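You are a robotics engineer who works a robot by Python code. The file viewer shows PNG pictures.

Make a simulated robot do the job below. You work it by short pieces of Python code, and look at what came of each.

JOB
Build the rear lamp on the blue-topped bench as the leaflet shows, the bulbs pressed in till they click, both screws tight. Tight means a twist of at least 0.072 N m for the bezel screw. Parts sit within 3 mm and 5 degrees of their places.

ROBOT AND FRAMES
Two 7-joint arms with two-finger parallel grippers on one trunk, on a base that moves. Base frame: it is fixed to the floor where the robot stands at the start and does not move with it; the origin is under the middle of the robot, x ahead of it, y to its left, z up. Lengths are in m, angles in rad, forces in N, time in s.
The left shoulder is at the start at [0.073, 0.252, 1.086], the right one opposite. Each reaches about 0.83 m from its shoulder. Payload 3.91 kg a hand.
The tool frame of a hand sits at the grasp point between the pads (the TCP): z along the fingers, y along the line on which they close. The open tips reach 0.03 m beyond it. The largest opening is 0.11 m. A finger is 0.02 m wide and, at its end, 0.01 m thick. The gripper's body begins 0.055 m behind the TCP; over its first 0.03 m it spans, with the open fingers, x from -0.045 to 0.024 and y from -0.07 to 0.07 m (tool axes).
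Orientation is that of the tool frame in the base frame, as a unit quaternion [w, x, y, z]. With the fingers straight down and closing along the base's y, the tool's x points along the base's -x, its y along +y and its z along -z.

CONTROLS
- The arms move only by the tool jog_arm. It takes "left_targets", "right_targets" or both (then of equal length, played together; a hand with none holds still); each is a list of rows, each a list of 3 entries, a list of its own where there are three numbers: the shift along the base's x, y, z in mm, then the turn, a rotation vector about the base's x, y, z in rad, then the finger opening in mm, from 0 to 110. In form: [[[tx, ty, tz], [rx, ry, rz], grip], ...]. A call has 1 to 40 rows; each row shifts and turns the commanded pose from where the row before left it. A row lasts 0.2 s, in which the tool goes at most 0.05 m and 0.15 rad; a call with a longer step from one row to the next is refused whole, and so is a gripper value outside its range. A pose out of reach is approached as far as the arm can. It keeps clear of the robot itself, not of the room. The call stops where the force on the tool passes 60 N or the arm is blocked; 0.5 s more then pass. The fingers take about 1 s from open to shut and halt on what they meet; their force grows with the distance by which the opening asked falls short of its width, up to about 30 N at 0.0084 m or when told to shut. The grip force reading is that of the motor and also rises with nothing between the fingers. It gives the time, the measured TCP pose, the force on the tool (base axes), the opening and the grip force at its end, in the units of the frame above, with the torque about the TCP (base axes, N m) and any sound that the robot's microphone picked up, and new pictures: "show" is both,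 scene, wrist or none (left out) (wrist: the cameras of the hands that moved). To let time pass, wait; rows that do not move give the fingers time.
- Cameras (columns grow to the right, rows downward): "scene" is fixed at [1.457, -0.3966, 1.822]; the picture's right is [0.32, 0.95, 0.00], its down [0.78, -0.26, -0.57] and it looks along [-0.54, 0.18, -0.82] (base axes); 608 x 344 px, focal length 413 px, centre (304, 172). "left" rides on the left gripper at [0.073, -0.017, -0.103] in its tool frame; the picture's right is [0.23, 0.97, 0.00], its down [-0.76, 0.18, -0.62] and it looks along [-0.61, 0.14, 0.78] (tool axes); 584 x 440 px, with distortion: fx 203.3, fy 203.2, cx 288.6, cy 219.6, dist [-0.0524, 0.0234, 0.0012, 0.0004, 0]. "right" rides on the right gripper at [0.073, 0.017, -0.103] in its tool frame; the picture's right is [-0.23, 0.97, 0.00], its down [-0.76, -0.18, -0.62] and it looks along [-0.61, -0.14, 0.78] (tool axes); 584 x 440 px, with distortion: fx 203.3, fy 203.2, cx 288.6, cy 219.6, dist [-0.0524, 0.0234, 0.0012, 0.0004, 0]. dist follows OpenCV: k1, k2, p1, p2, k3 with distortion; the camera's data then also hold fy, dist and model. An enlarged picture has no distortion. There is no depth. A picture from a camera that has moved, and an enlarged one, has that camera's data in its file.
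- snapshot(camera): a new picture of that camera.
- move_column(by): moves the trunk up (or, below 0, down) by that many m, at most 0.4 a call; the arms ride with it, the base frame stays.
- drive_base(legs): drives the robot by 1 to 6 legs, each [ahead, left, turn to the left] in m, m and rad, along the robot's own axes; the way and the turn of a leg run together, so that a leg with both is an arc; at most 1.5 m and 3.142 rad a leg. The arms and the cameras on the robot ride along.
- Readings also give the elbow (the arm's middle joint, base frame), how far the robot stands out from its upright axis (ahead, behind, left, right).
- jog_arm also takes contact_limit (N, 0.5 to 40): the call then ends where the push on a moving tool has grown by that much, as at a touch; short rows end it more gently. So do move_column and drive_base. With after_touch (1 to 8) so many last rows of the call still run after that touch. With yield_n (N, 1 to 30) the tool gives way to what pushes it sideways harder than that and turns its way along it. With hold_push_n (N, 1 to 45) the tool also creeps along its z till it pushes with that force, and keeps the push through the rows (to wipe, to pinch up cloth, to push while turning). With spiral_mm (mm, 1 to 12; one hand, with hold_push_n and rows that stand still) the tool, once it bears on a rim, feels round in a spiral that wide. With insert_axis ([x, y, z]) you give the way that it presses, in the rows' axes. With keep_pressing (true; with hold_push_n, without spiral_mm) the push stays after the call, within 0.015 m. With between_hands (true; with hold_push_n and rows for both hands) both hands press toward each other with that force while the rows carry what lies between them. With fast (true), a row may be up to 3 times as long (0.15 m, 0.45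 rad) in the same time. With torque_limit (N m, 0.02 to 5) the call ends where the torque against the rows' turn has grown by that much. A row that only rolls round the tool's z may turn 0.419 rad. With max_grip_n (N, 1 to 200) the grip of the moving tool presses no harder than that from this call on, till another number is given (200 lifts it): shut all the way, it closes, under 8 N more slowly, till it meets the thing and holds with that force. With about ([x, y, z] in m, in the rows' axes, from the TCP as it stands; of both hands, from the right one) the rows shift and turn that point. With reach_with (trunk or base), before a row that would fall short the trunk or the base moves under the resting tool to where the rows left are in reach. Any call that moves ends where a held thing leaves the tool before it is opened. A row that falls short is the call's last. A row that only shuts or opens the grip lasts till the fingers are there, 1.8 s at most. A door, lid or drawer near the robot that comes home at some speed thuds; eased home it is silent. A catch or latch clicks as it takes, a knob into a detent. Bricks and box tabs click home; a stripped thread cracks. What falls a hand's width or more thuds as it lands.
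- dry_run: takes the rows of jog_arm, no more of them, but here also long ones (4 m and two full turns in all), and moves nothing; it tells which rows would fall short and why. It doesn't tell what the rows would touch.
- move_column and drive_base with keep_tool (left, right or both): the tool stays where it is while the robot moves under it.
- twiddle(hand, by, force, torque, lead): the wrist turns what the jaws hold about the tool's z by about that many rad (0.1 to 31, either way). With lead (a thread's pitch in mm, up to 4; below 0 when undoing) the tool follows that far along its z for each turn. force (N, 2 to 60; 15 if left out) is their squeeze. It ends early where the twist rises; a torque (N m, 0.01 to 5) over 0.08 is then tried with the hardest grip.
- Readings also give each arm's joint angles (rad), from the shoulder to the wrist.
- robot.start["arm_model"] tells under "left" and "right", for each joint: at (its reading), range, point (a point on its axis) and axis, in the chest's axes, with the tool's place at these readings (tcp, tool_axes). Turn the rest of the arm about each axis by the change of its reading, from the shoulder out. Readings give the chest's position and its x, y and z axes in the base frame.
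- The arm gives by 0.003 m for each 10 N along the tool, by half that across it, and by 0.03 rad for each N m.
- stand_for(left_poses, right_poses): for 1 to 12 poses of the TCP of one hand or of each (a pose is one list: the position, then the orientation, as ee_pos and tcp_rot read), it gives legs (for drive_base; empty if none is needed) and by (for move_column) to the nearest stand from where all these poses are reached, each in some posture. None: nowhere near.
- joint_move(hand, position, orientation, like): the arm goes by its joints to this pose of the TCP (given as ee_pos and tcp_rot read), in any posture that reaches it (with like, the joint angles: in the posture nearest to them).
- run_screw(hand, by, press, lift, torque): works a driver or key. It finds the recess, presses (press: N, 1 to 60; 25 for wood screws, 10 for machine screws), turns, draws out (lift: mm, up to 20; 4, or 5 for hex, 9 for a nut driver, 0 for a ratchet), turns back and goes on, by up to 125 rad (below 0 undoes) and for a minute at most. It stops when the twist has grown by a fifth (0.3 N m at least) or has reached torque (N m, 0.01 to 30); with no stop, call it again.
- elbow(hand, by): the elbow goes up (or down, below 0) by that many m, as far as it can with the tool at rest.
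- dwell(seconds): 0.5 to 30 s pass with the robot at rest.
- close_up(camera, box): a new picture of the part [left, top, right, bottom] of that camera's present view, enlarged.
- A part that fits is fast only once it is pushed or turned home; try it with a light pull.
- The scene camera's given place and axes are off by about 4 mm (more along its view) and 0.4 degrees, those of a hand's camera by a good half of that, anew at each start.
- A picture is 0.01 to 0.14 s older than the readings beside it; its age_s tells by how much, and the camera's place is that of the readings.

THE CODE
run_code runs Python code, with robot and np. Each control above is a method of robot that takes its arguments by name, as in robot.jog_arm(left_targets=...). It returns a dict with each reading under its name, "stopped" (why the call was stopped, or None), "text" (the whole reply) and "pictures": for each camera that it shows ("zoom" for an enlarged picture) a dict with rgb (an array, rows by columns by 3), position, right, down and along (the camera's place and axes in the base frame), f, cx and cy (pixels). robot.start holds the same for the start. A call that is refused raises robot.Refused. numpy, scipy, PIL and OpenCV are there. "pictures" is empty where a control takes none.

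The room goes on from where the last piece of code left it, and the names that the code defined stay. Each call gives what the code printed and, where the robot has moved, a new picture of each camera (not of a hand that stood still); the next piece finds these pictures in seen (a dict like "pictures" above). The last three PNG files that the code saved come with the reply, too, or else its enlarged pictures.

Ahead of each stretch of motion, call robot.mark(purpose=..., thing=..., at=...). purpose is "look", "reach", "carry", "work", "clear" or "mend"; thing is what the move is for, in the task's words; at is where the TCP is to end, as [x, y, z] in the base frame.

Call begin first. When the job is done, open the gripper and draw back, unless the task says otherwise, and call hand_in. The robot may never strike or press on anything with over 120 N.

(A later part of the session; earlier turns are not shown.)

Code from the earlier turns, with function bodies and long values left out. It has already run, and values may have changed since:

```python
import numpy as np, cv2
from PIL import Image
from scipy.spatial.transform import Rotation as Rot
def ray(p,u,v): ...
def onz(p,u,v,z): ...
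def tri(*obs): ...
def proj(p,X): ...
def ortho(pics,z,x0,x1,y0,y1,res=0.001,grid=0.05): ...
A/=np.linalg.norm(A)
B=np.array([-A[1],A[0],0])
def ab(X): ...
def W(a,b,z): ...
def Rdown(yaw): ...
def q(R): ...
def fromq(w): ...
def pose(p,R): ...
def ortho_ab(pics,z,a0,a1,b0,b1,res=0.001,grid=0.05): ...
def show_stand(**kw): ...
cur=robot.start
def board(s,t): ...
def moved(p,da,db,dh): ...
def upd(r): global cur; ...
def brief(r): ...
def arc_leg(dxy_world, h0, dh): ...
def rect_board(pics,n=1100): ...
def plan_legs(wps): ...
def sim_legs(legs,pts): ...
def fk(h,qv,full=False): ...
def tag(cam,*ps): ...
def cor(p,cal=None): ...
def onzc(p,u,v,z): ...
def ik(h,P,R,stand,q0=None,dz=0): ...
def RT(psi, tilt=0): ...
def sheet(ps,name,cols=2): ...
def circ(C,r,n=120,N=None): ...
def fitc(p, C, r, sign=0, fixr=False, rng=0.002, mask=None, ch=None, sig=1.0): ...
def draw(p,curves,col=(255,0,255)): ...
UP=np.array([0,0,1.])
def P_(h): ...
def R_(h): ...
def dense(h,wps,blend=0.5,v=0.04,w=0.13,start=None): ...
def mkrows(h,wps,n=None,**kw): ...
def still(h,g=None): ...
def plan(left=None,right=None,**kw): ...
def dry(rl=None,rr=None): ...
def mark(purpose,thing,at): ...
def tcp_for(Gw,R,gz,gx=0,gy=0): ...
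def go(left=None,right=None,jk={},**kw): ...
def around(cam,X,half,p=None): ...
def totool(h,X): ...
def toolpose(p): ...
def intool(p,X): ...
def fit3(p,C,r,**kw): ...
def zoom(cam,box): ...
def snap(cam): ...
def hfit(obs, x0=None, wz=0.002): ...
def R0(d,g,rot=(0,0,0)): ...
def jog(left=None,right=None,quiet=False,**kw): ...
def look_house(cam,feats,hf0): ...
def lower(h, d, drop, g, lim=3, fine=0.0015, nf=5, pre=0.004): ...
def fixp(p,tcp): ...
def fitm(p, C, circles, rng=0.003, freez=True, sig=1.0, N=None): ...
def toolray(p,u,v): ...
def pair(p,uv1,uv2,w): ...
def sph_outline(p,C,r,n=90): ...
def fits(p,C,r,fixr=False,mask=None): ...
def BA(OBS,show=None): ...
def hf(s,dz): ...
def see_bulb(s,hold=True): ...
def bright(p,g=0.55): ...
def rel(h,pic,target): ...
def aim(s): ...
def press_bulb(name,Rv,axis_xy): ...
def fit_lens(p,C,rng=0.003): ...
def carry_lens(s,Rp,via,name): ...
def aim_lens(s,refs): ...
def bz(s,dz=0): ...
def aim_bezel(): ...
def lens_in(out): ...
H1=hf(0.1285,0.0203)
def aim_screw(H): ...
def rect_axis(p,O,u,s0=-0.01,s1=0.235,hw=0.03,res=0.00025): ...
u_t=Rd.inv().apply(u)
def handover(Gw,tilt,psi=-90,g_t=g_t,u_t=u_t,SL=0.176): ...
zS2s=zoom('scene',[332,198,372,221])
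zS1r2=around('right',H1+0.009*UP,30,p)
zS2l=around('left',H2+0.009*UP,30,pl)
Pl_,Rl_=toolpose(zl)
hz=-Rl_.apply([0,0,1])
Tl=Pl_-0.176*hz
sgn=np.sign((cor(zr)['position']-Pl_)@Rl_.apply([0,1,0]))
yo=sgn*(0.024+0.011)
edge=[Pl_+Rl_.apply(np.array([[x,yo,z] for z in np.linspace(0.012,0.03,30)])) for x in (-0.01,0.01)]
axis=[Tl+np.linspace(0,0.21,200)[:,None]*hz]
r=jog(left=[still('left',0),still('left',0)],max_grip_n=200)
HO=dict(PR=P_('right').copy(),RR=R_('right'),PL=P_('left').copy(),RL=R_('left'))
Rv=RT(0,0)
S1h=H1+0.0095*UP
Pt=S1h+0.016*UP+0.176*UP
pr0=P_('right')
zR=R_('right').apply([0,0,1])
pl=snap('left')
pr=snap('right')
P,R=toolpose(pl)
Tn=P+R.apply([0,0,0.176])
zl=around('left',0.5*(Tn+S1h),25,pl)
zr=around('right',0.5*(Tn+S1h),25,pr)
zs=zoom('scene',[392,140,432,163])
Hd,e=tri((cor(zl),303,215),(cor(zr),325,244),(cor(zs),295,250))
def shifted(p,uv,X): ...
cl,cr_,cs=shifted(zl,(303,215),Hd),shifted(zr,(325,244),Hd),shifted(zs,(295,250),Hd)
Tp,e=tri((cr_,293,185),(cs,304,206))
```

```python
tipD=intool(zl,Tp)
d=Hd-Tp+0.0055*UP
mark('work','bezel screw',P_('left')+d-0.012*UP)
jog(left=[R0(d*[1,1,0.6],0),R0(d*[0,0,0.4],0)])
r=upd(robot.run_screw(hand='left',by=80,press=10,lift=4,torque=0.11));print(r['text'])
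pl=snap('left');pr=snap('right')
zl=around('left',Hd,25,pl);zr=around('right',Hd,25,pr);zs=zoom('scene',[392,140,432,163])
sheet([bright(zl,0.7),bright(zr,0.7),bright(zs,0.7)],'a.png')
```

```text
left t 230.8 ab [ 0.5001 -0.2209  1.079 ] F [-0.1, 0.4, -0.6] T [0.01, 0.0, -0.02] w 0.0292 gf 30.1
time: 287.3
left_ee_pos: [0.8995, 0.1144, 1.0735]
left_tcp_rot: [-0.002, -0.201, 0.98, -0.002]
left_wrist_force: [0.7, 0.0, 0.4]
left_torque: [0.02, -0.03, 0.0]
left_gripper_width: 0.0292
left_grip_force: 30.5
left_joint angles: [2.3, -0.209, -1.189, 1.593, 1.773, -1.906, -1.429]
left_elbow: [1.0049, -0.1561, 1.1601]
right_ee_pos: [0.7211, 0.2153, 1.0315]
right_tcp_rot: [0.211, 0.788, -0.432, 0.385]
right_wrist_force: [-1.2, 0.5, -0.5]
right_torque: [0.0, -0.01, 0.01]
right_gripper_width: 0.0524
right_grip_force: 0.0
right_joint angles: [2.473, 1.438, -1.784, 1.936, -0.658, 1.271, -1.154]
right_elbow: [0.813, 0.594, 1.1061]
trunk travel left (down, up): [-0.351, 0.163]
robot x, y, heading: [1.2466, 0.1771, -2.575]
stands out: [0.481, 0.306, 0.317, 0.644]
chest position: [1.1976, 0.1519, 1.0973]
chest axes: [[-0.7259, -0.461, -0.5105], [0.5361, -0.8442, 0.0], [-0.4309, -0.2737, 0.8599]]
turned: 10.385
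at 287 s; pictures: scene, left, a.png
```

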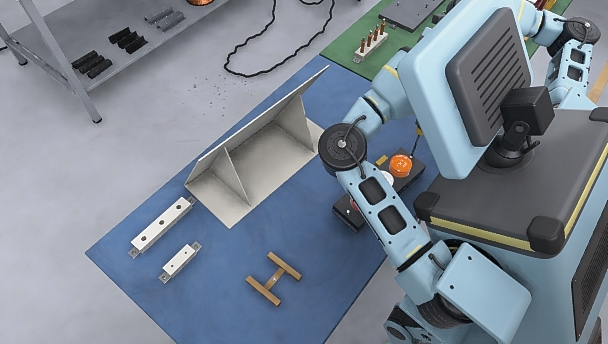

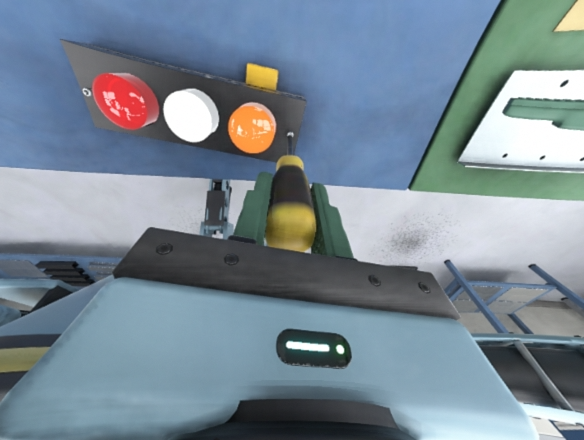

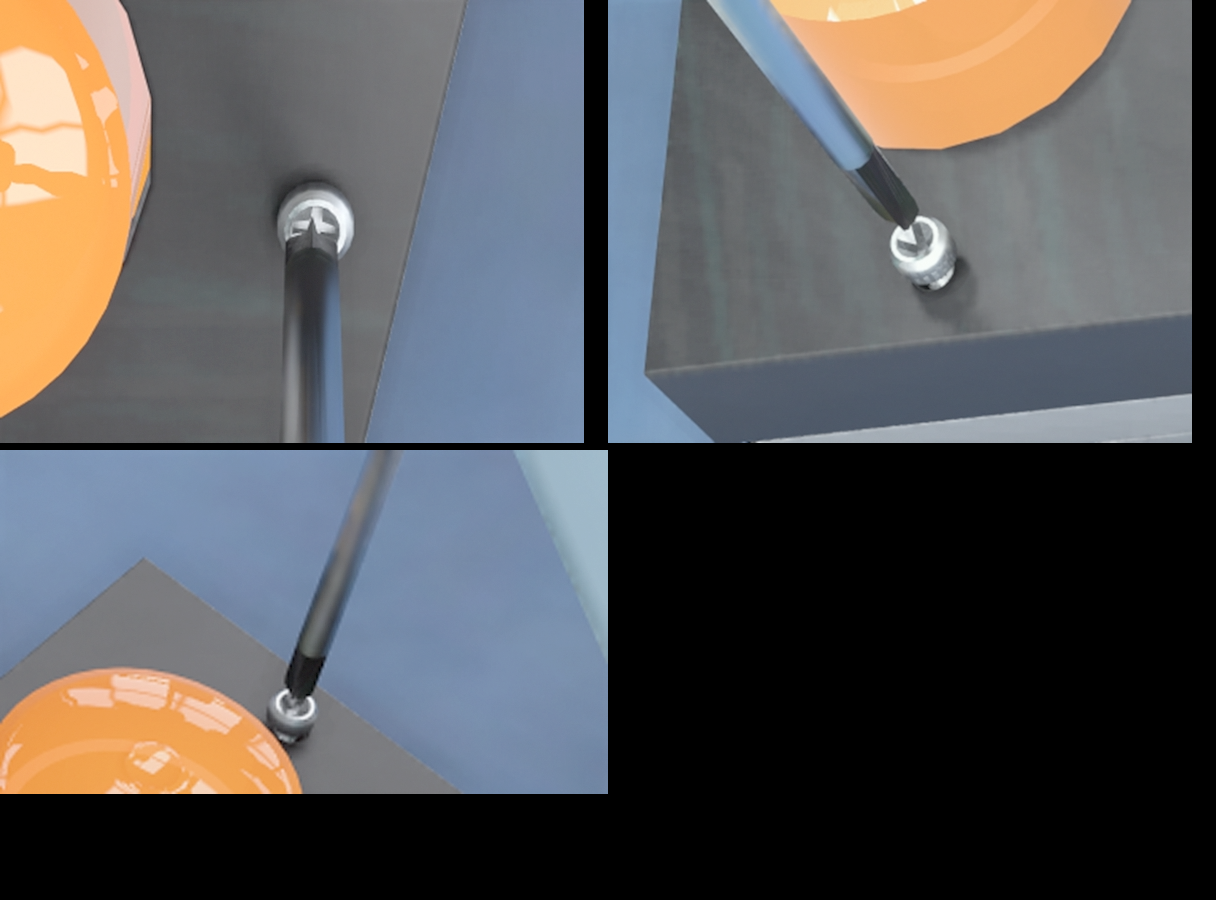

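```python
def drive(Hd,box,by=80,torque=0.11):
    r=upd(robot.run_screw(hand='left',by=by,press=10,lift=4,torque=torque))
    ex=[l for l in r['text'].split('\n') if not l.startswith(('left_','right_','trunk travel','robot x','stands out','chest'))]
    print(ex,r['stopped'],ab(P_('left')),r['left_joint angles'],r['left_wrist_force'],r['left_torque'],'lean',np.degrees(np.arccos(-R_('left').apply([0,0,1])[2])))
    pl=snap('left');pr=snap('right')
    zl=around('left',Hd,25,pl);zr=around('right',Hd,25,pr);zs=zoom('scene',box)
    sheet([bright(zl,0.7),bright(zr,0.7),bright(zs,0.7)],'a.png');return r
r=drive(Hd,[392,140,432,163])
```

```text
['time: 334.2', 'turned: 15.935'] None [ 0.4988 -0.2216  1.0716] [2.295, -0.213, -1.19, 1.592, 1.77, -1.909, -1.086] [-0.1, -0.5, -1.3] [0.0, -0.03, -0.01] lean 0.6168673626703727
at 334 s; pictures: scene, left, a.png
```

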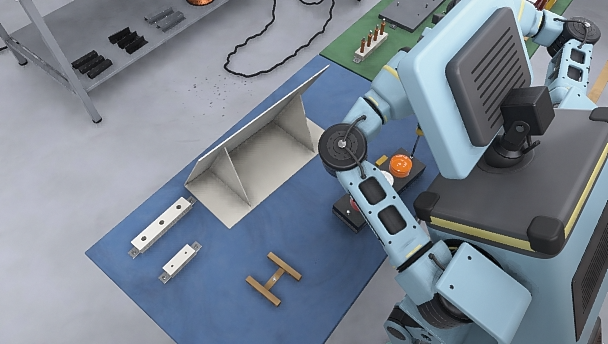

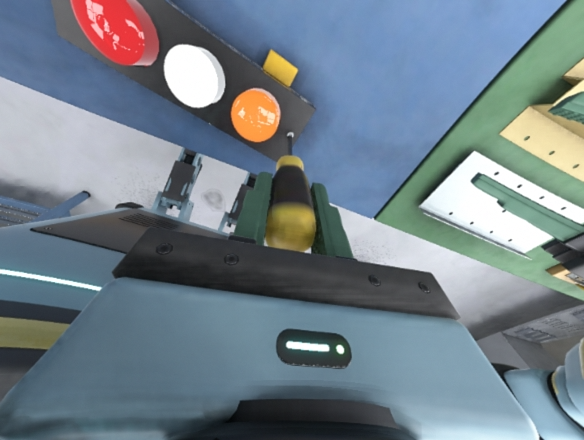

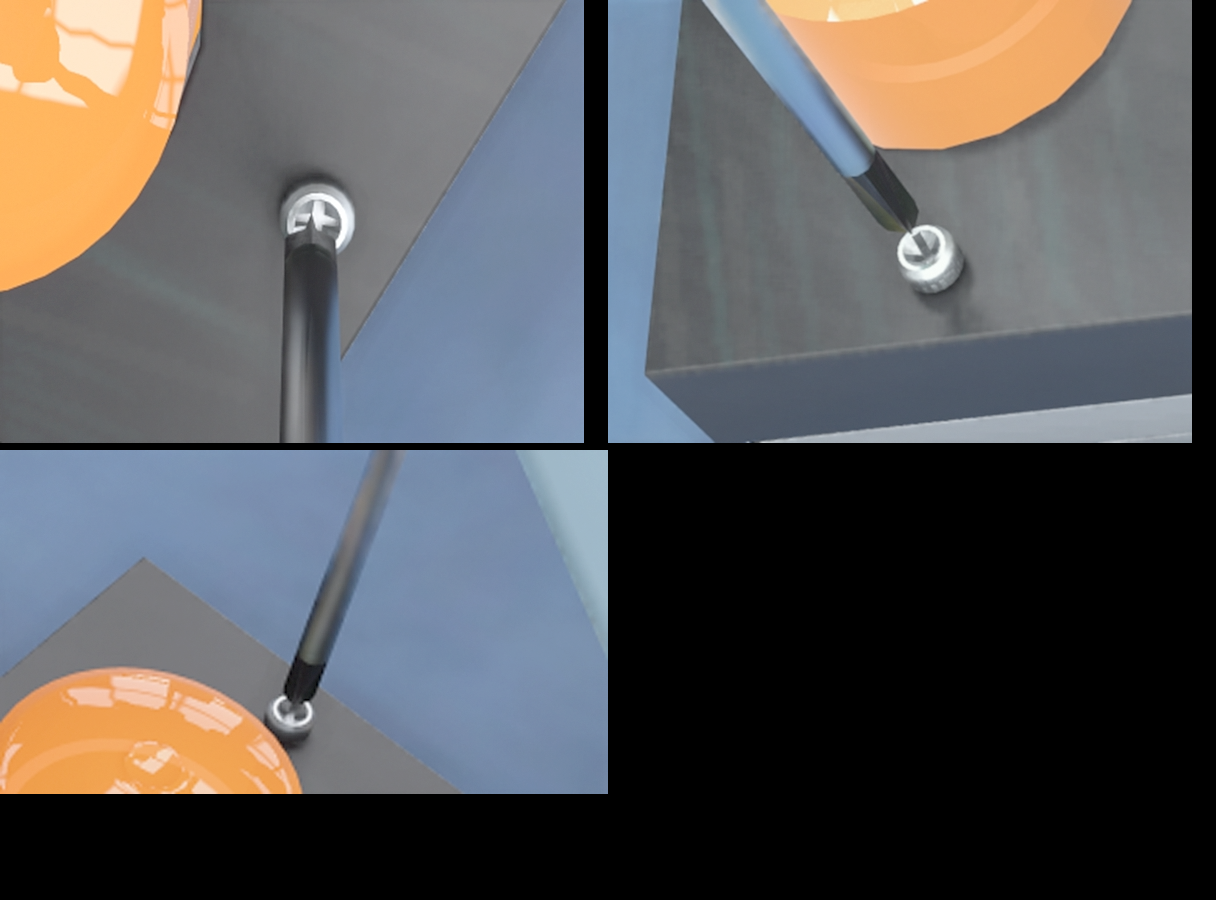

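```python
r=drive(Hd,[392,140,432,163])
```

```text
['time: 359.3', 'turned: 7.697', 'stopped: the twist has grown'] the twist has grown [ 0.5003 -0.222   1.0668] [2.443, -0.161, -1.34, 1.604, 1.915, -1.73, 0.592] [-0.6, -0.3, -0.1] [0.01, 0.05, -0.03] lean 0.5126253203766012
at 359 s; pictures: scene, left, a.png
```

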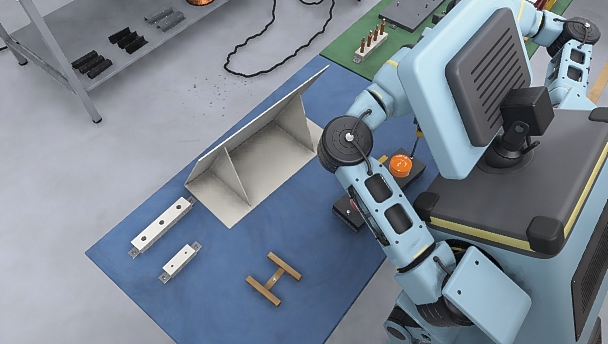

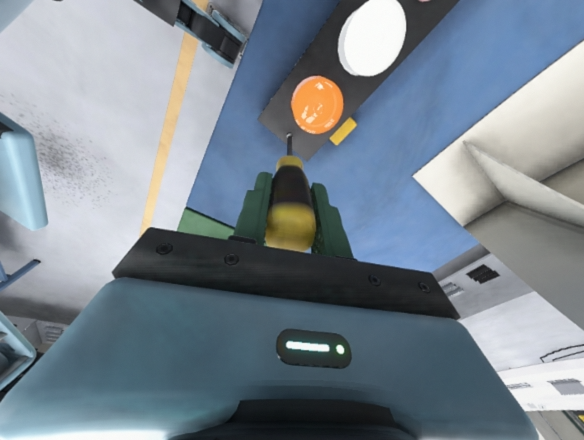

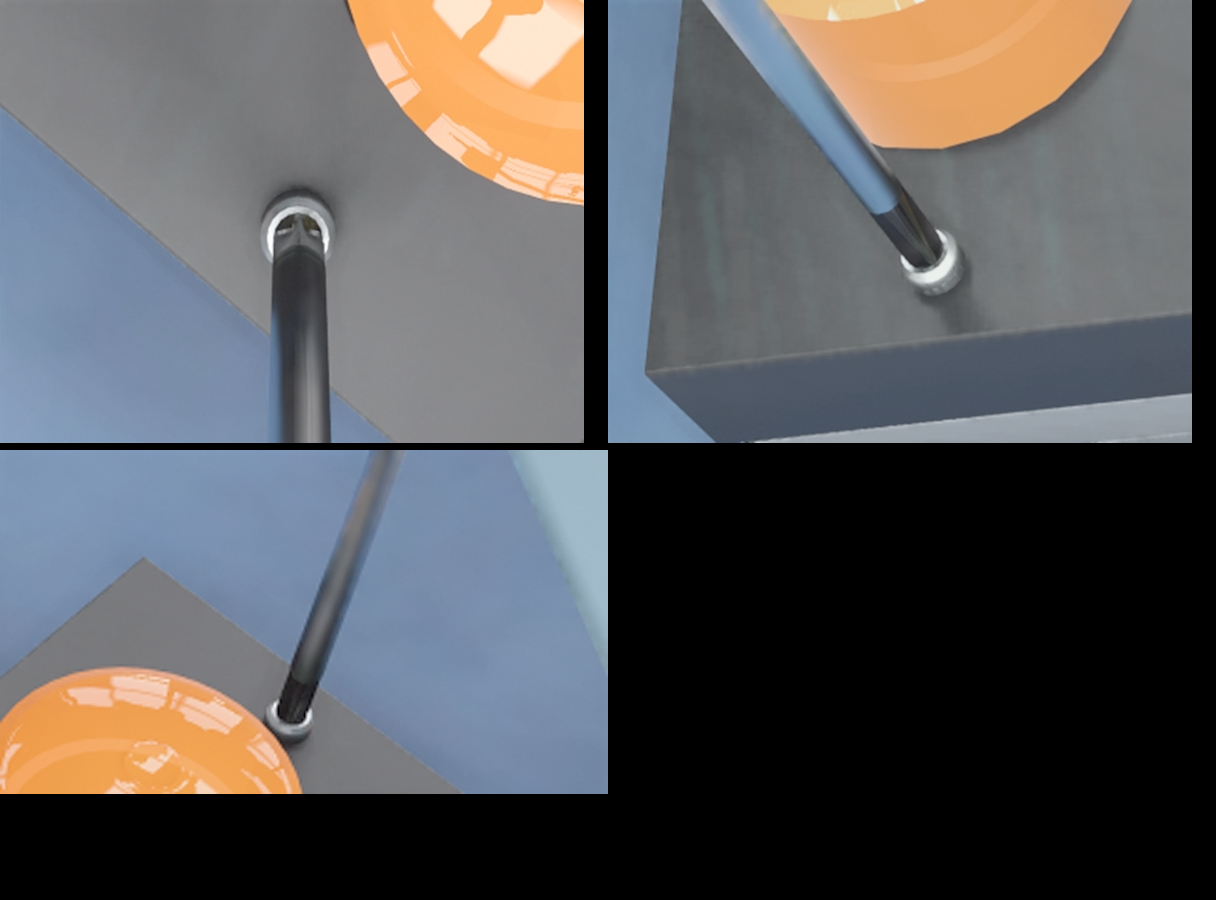

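```python
print(r['text'][-200:],[k for k in r if not k.startswith(('left','right'))])
xl=R_('left').apply([1,0,0]);psi=np.degrees(np.arctan2(xl@B,xl@A));print(psi)
Rv=RT(psi,0)
S2h,e=tri((cor(zS2s),254,204),(cor(zS2l),292,221));print(ab(S2h),e)
S2h=onzc(zS2s,254,204,0.8945);print(ab(S2h))
Pt=S2h+0.009*UP-Rv.apply(tipD)
mark('carry','screwdriver',Pt)
p0=P_('left')
go(left=[(p0+0.048*UP,None),(np.array([Pt[0],Pt[1],p0[2]+0.05]),Rv),(Pt,Rv)],v=0.03)
pl=snap('left');pr=snap('right')
zl=around('left',S2h+0.004*UP,25,pl);zr=around('right',S2h+0.004*UP,25,pr);zs=zoom('scene',[332,195,372,218]);z1r=around('right',Hd-0.005*UP,20,pr);z1s=zoom('scene',[397,148,427,165])
sheet([bright(zl,0.7),bright(zr,0.7),bright(zs,0.7),bright(z1r,0.7),bright(z1s,0.7)],'a.png')
```

```text
81, 0.306, 0.315, 0.644]
chest position: [1.199, 0.1526, 1.0954]
chest axes: [[-0.7255, -0.4607, -0.5112], [0.5361, -0.8442, 0.0], [-0.4315, -0.274, 0.8595]]
turned: 7.697
stopped: the twist has grown ['stopped', 'text', 'time', 'trunk travel left (down, up)', 'robot x, y, heading', 'stands out', 'chest position', 'chest axes', 'turned', 'pictures']
-70.8951321762947
[ 0.4631 -0.4745  0.8915] [0.0, 0.0]
[ 0.4638 -0.476   0.8945]
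left t 362.3 ab [ 0.4661 -0.4773  1.0801] F [0.4, 0.2, -1.6] T [0.01, -0.02, -0.03] w 0.0291 gf 30.2
at 362 s; pictures: scene, left, a.png
```

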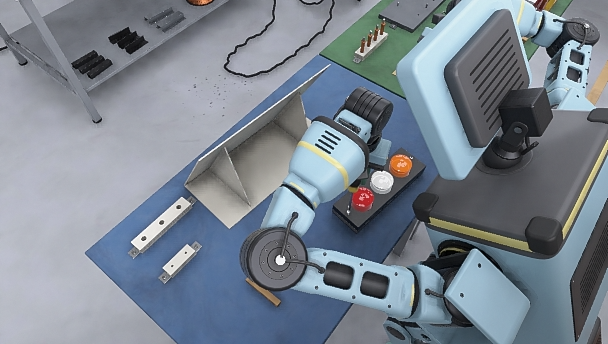

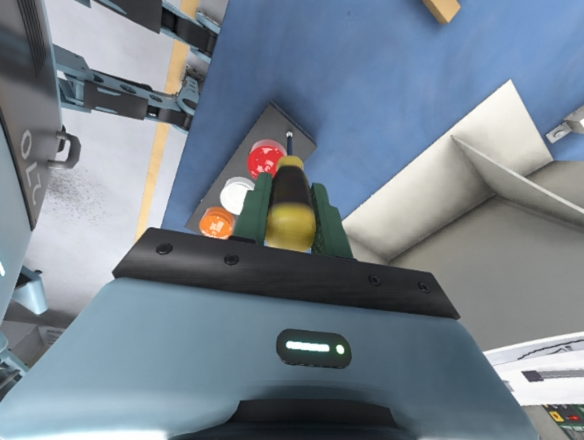

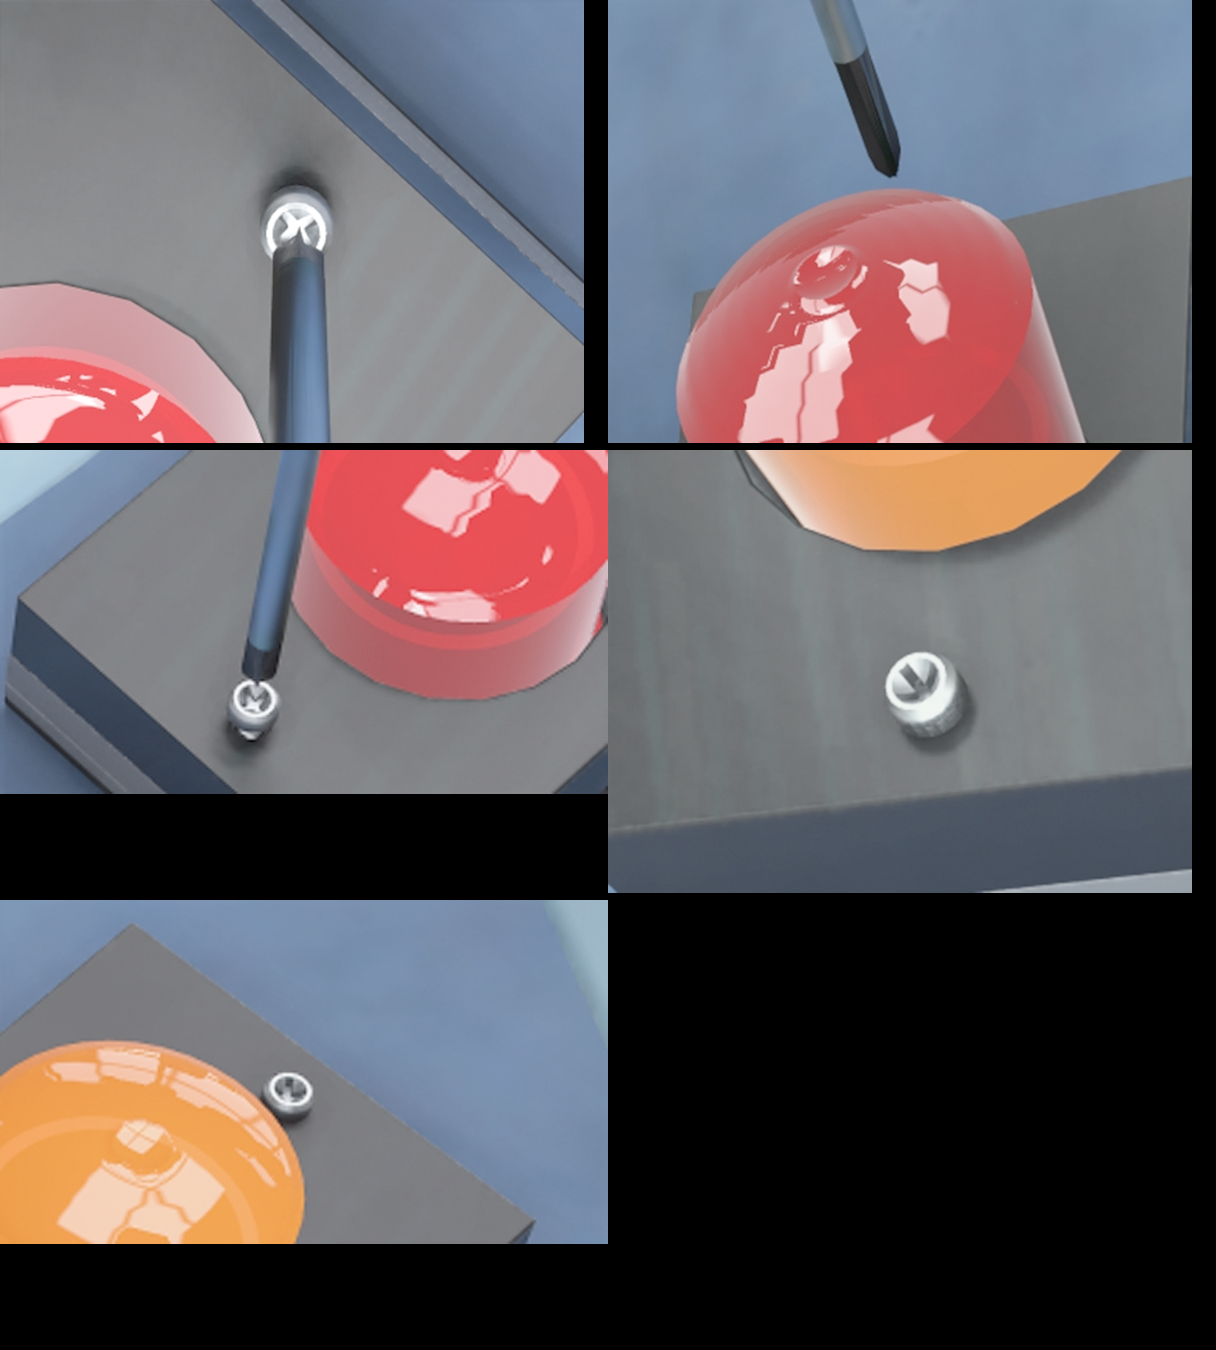

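```python
z1w=around('right',Hd-0.005*UP,45,pr)
Hs,e=tri((cor(z1r),309,228),(cor(z1s),290,189));print('head1',ab(Hs),e)
print(proj(cor(z1w),onzc(z1s,535,321,0.885)),proj(cor(z1w),onzc(z1s,132,23,0.885)))
Hd2,e=tri((cor(zl),297,231),(cor(zs),254,251));print('head2',ab(Hd2),e)
Hd2=onzc(zl,297,231,0.8948);P,R=toolpose(zl);T2=P+R.apply(tipD);print(ab(Hd2),ab(T2),proj(cor(zl),T2),proj(cor(zs),T2)-proj(cor(zs),Hd2))
sheet([draw(bright(z1r,0.7),[circ(Hs,0.0037),circ(Hs-0.005*UP,0.0045)]),bright(z1w,0.7),draw(zS1r2,[circ(onzc(zS1r2,307,213,0.8948),0.0037),circ(onzc(zS1r2,307,213,0.8948)-0.005*UP,0.0045),circ(onzc(zS1r2,307,213,0.8948)-0.0095*UP,0.0033)])],'a.png')
```

```text
head1 [ 0.4992 -0.2231  0.8903] [0.0004, 0.0004]
[[144.8991 302.412 ]] [[470.6314 265.8416]]
head2 [ 0.4622 -0.4726  0.8871] [0.0, 0.0]
[ 0.4634 -0.4744  0.8948] [ 0.4636 -0.4763  0.9022] [[303.9705 233.7598]] [[ -1.2236 -12.8168]]
at 362 s; pictures: a.png
```

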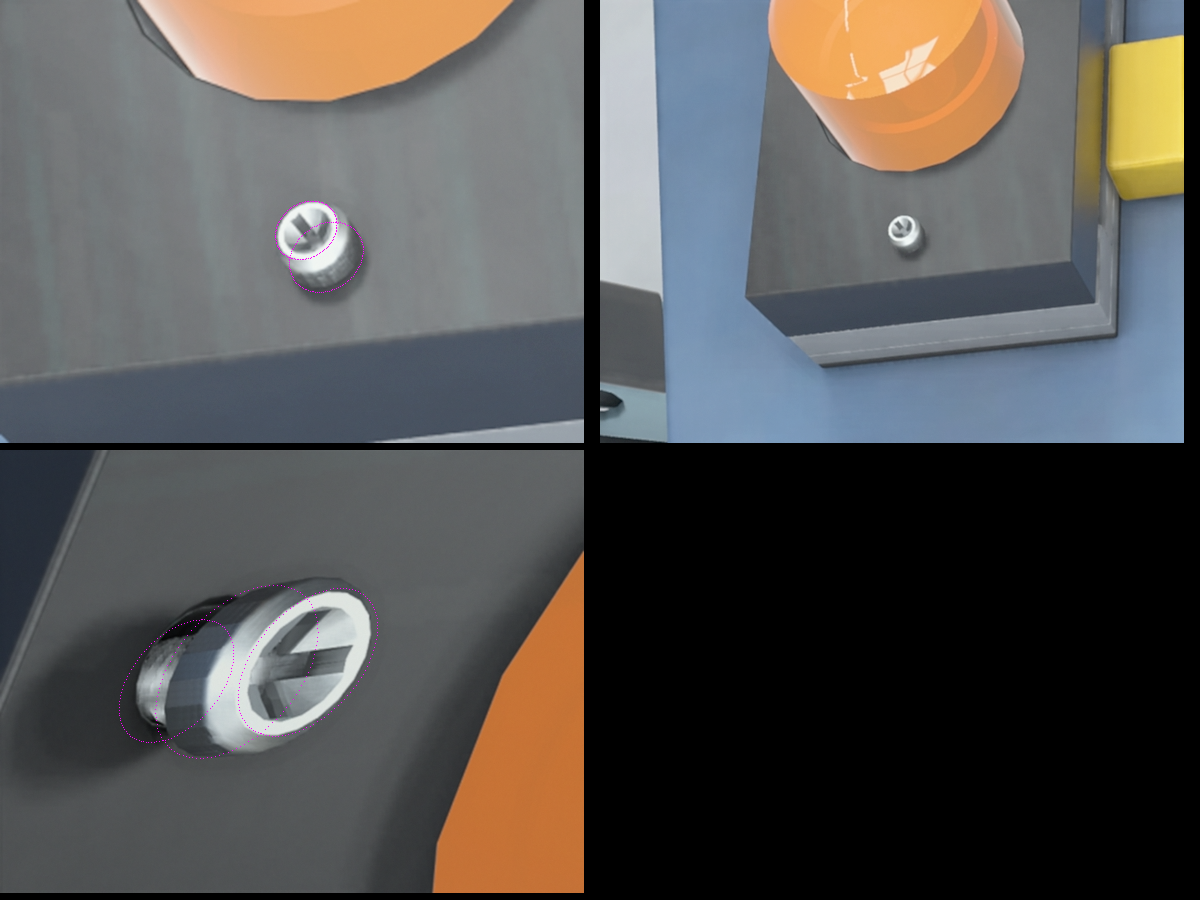

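```python
cs=shifted(zs,(254,251),Hd2);cr_=shifted(z1r,(309,228),Hs);cr2=cor(zr);cr2['position']=cr_['position']
Tp,e=tri((cs,257,232),(cr2,284,176));print(ab(Tp),e,proj(cor(zl),Tp),intool(zl,Tp))
Tq=onz(cs,257,232,T2[2]);print(ab(Tq),proj(cor(zl),Tq))
Tl_=onzc(zl,297.5,243,T2[2]);print(ab(Tl_))
d=Hd2-0.5*(Tq+Tl_);d[2]=-(T2[2]-Hd2[2]-0.0055);print(d@A,d@B,d[2])
assert np.linalg.norm(d[:2])<0.003
mark('work','bezel screw',P_('left')+d-0.012*UP)
jog(left=[R0(d,0)])
r=drive(Hd2,[332,195,372,218])
```

```text
[ 0.464  -0.4754  0.9034] [0.0002, 0.0002] [[297.1387 241.2673]] [-0.002   0.0006  0.177 ]
[ 0.4635 -0.4748  0.9022] [[298.4265 245.1893]]
[ 0.4637 -0.475   0.9022]
-0.00021097709838728418 0.000525875748775616 -0.0018598124234609544
left t 362.7 ab [ 0.4642 -0.4764  1.0793] F [0.4, 0.1, -0.7] T [0.02, 0.03, 0.01] w 0.0291 gf 30.4
['time: 420.9', 'turned: 15.848'] None [ 0.4632 -0.476   1.0728] [2.155, 0.532, -0.993, 2.143, 1.948, -2.03, -2.229] [0.2, -0.3, -0.8] [-0.04, -0.01, 0.02] lean 0.9451587305663152
at 421 s; pictures: scene, left, a.png
```

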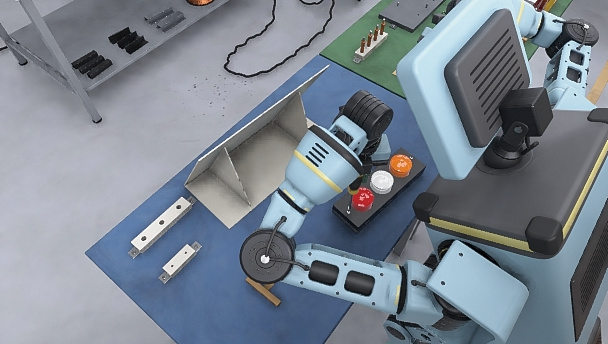

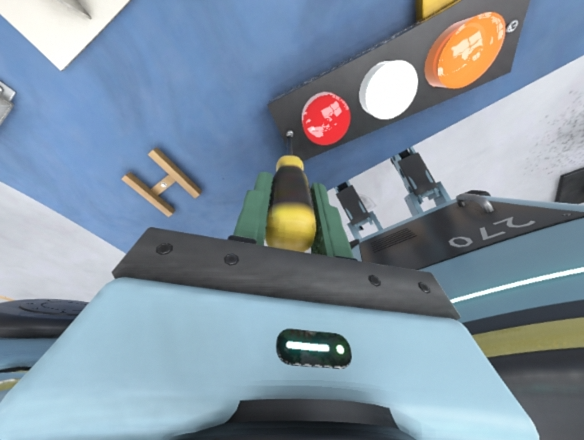

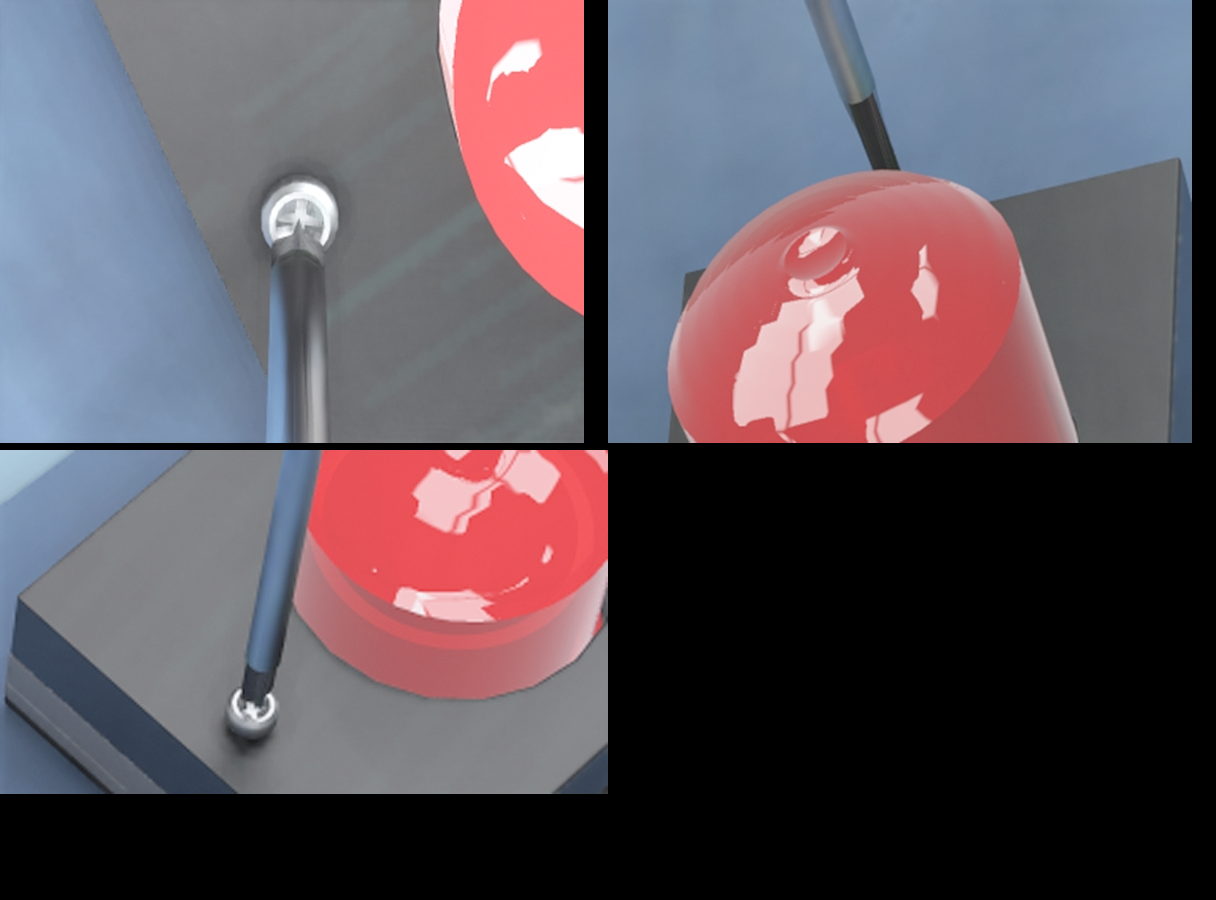

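```python
r=drive(Hd2,[332,195,372,218])
```

```text
['time: 465.9', 'turned: 16.389', 'stopped: the twist has grown'] the twist has grown [ 0.4644 -0.4755  1.0665] [2.262, 0.585, -1.145, 2.154, 1.965, -1.911, -1.511] [-0.3, -0.6, 0.0] [0.0, 0.03, -0.02] lean 0.6970703034544071
at 466 s; pictures: scene, left, a.png
```

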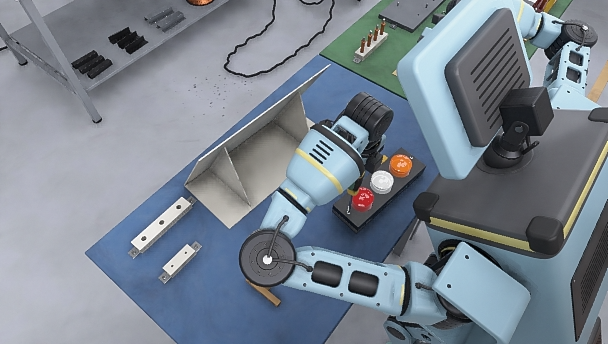

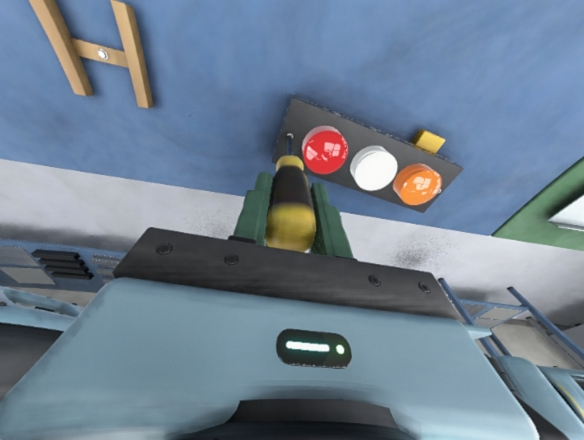

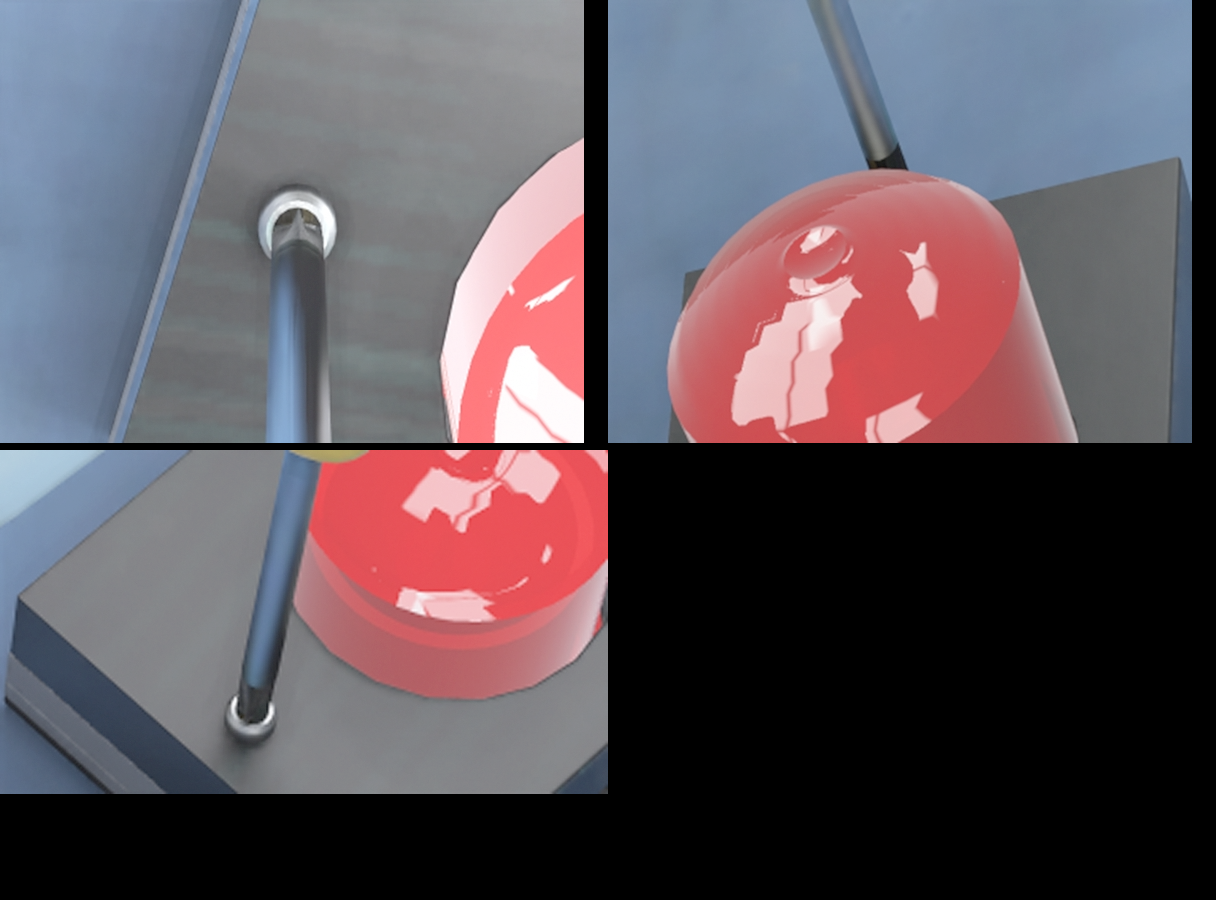

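```python
Rb4=R_('left');zax=Rb4.apply([0,0,1]);tipv=Rb4.apply([-0.002,0.0006,0.177])
zl0=around('left',Hd2-0.004*UP,18)
mark('work','bezel screw',P_('left'))
rows=[R0([0,0,0],0)]*6+[R0([0,0,0],0,zax*0.02)]*16
r=jog(left=rows,hold_push_n=10,torque_limit=0.09,about=tipv.tolist())
print('turned',(R_('left')*Rb4.inv()).as_rotvec()@zax,'Tz',np.array(r['left_torque'])@zax)
zl1=around('left',Hd2-0.004*UP,18)
sheet([bright(zl0,0.7),bright(zl1,0.7)],'a.png')
```

```text
left t 468.8 ab [ 0.4642 -0.4755  1.0659] F [-0.1, -0.2, 0.5] T [-0.01, -0.02, 0.09] w 0.0291 gf 30.2
   >> ['stopped in row 10 (left hand): the torque grew by the amount asked; the commanded pose is now the measured one'] 
turned 0.06208418761494065 Tz -0.08978127944026738
at 469 s; pictures: scene, left, a.png
```

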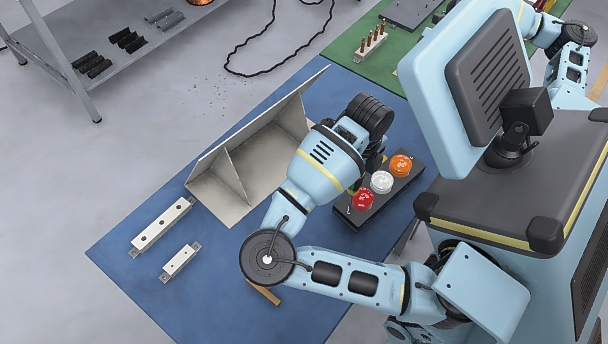

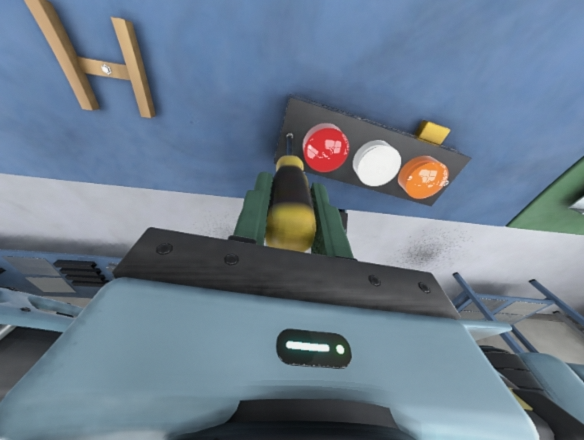

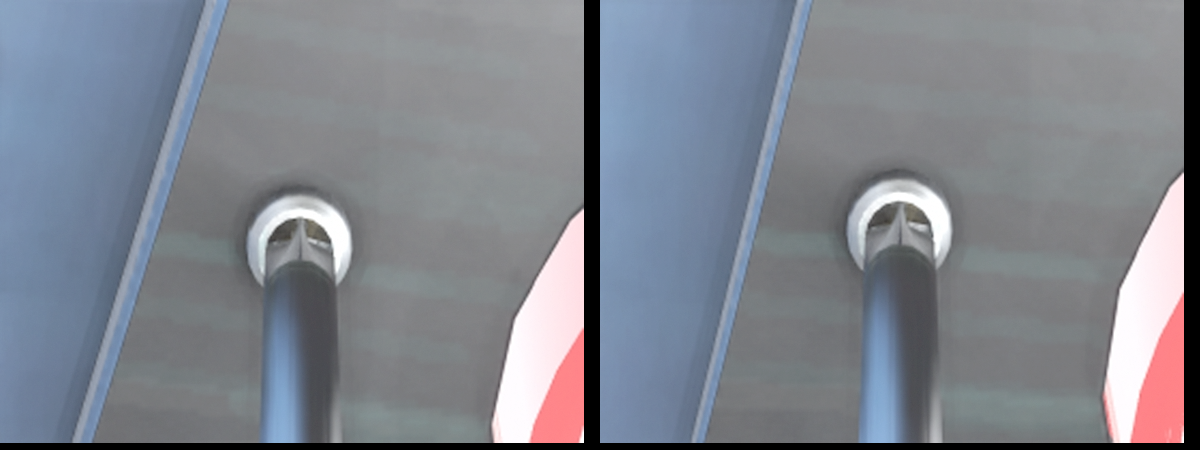

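```python
mark('carry','screwdriver',HO['PL'])
jog(left=[R0(0.001*UP,0,-zax*0.05),R0(0.007*UP,0)])
xl=R_('left').apply([1,0,0]);psi=np.degrees(np.arctan2(xl@B,xl@A));psi=psi-360 if psi>60 else psi;print(psi,cur['left_joint angles'])
p0=P_('left');tiltv=(HO['RL']*RT(0,0).inv()).as_rotvec()
def mid(f): return Rot.from_rotvec(tiltv*f**1.5)*RT(psi*(1-f),0)
wl=[(p0+0.05*UP,RT(psi+8,0))]+[(p0+0.055*UP+(HO['PL']-p0-0.055*UP)*f**1.5+0.012*UP*np.sin(np.pi*f),mid(f)) for f in (0.25,0.5,0.75)]+[(HO['PL'],HO['RL'])]
zR=HO['RR'].apply([0,0,1])
wr=[(HO['PR']-0.075*zR,HO['RR'],52)]
out,s,_=dense('left',wl)
print(np.array([ab(o[0]+o[1].apply([0,0,0.177])) for o in out[::15]]))
go(left=wl,right=wr)
pl=snap('left');pr=snap('right');P,R=toolpose(pl);Tn=P+R.apply([-0.002,0.0006,0.177]);hn=-R.apply([-0.002,0.0006,0.177]);hn/=np.linalg.norm(hn)
zr=around('right',Tn+0.14*hn,100,pr);zl=around('left',Tn+0.14*hn,75,pl)
Image.fromarray(np.vstack([rect_axis(q_,Tn,hn) for q_ in (zr,zl)])).save('a.png');sheet([zr,zoom('scene',[332,195,372,218])],'b.png')
```

```text
left t 469.8 ab [ 0.4652 -0.4741  1.0736] F [0.0, 0.4, -1.3] T [0.02, -0.02, -0.02] w 0.0291 gf 30.1
-183.0323073592 [2.316, 0.592, -1.182, 2.143, 1.991, -1.887, -1.545]
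[[ 0.4626 -0.474   0.8966]
 [ 0.4633 -0.4741  0.9095]
 [ 0.464  -0.4741  0.9242]
 [ 0.4651 -0.4713  0.9468]
 [ 0.4644 -0.4621  0.9502]
 [ 0.4626 -0.452   0.9534]
 [ 0.46   -0.4352  0.9566]
 [ 0.4583 -0.4167  0.9571]
 [ 0.4554 -0.4003  0.9577]
 [ 0.4506 -0.3788  0.9584]
 [ 0.4483 -0.3542  0.9583]
 [ 0.4448 -0.3332  0.9588]
 [ 0.4388 -0.3088  0.9598]
 [ 0.4352 -0.2775  0.9612]
 [ 0.4288 -0.2435  0.9642]]
left t 475.5 ab [ 0.4148 -0.3389  1.0982] F [-0.4, -0.6, -1.0] T [-0.01, -0.07, -0.03] w 0.0291 gf 29.6
right t 475.5 ab [ 0.4193 -0.2234  1.1097] F [-0.4, 0.2, -0.2] T [-0.04, 0.03, 0.02] w 0.0524 gf 0.0
at 476 s; pictures: scene, right, left, a.png, b.png
```

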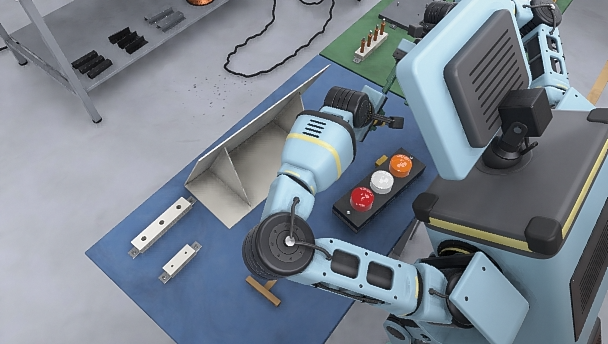

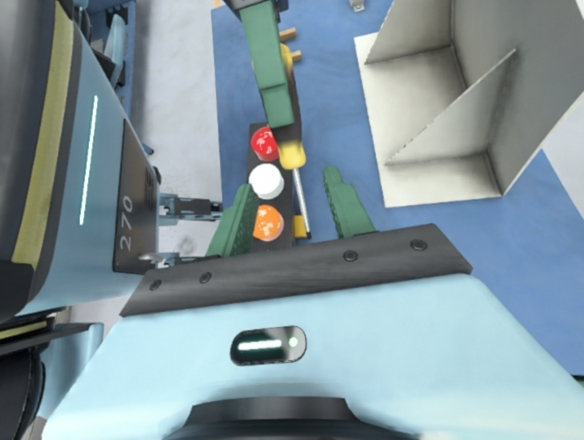

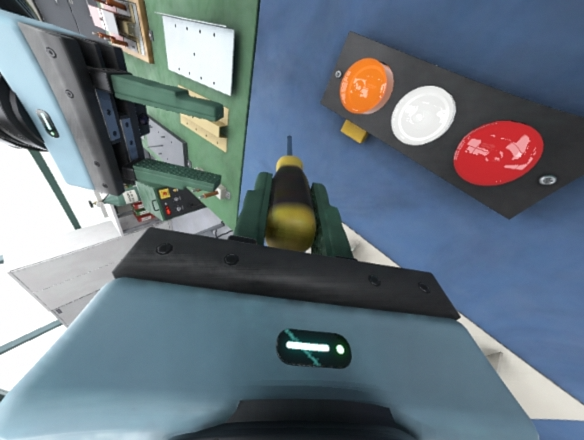

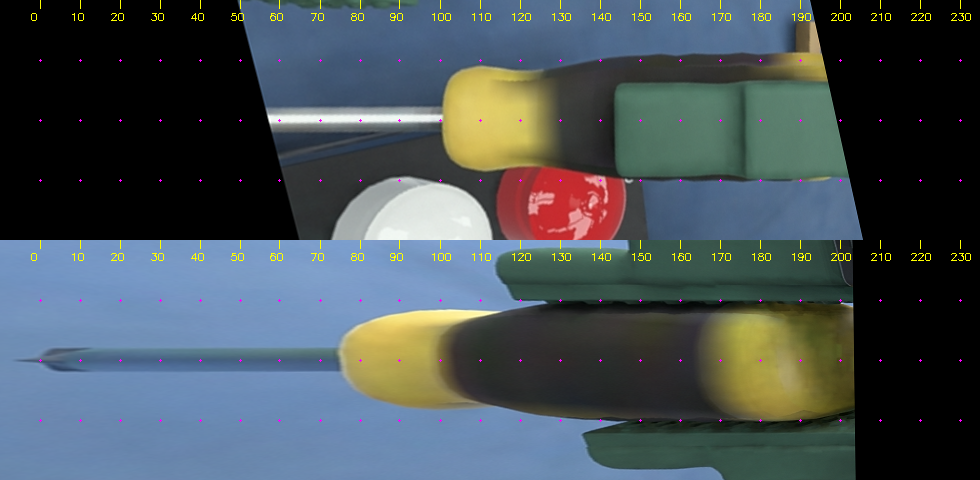

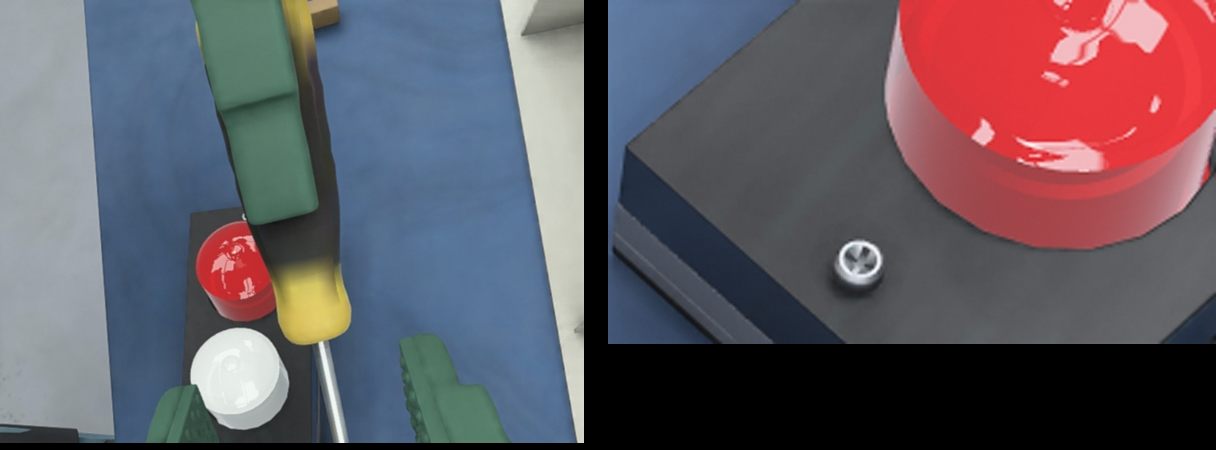

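```python
Gn=Tn+0.117*hn;h0=HO['RR'].apply(u_t);ax=np.cross(h0,hn);RR2=Rot.from_rotvec(ax/np.linalg.norm(ax)*np.arcsin(np.linalg.norm(ax)))*HO['RR'];print(np.degrees(np.arcsin(np.linalg.norm(ax))))
PR2=Gn-RR2.apply([0,0,0.0208])
mark('reach','screwdriver',PR2)
tgt=rel('right',zr,PR2)
go(right=[(tgt-0.04*RR2.apply([0,0,1]),RR2,48),(tgt,RR2,42)],v=0.025)
r=jog(right=[still('right',5),still('right',5)],max_grip_n=200);print('left F',r['left_wrist_force'])
assert 0.022<r['right_gripper_width']<0.03
mark('clear','screwdriver',W(0.44,-0.55,1.17))
jog(left=[still('left',56)])
pL=P_('left');hL=-R_('left').apply([0,0,1])
go(left=[(pL+0.075*hL,None,62)],v=0.03)
pl=snap('left');pr=snap('right');P,R=toolpose(pr);hn=R.apply(u_t);Gn=P+R.apply([0,0,0.0208]);Tn=Gn-0.117*hn
zr=around('right',Gn+0.03*hn,125,pr);zl=around('left',Gn,75,pl)
Image.fromarray(np.vstack([rect_axis(q_,Tn,hn) for q_ in (zr,zl)])).save('a.png')
```

```text
0.4941149526564463
right t 476.8 ab [ 0.4157 -0.2831  1.0672] F [0.3, -0.5, 0.2] T [0.02, -0.04, 0.02] w 0.0423 gf 0.0
right t 477.8 ab [ 0.4158 -0.283   1.0672] F [0.8, 1.3, 0.3] T [0.01, 0.01, 0.01] w 0.0264 gf 30.6
left F [-0.4, -0.5, -0.1]
left t 478.6 ab [ 0.417  -0.3401  1.0986] F [0.3, -0.1, 0.1] T [0.02, 0.0, 0.01] w 0.0562 gf 0.1
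left t 480.2 ab [ 0.4156 -0.3903  1.1535] F [0.5, 0.5, -0.5] T [-0.02, 0.01, -0.02] w 0.061 gf 0.0
at 480 s; pictures: scene, right, left, a.png
```

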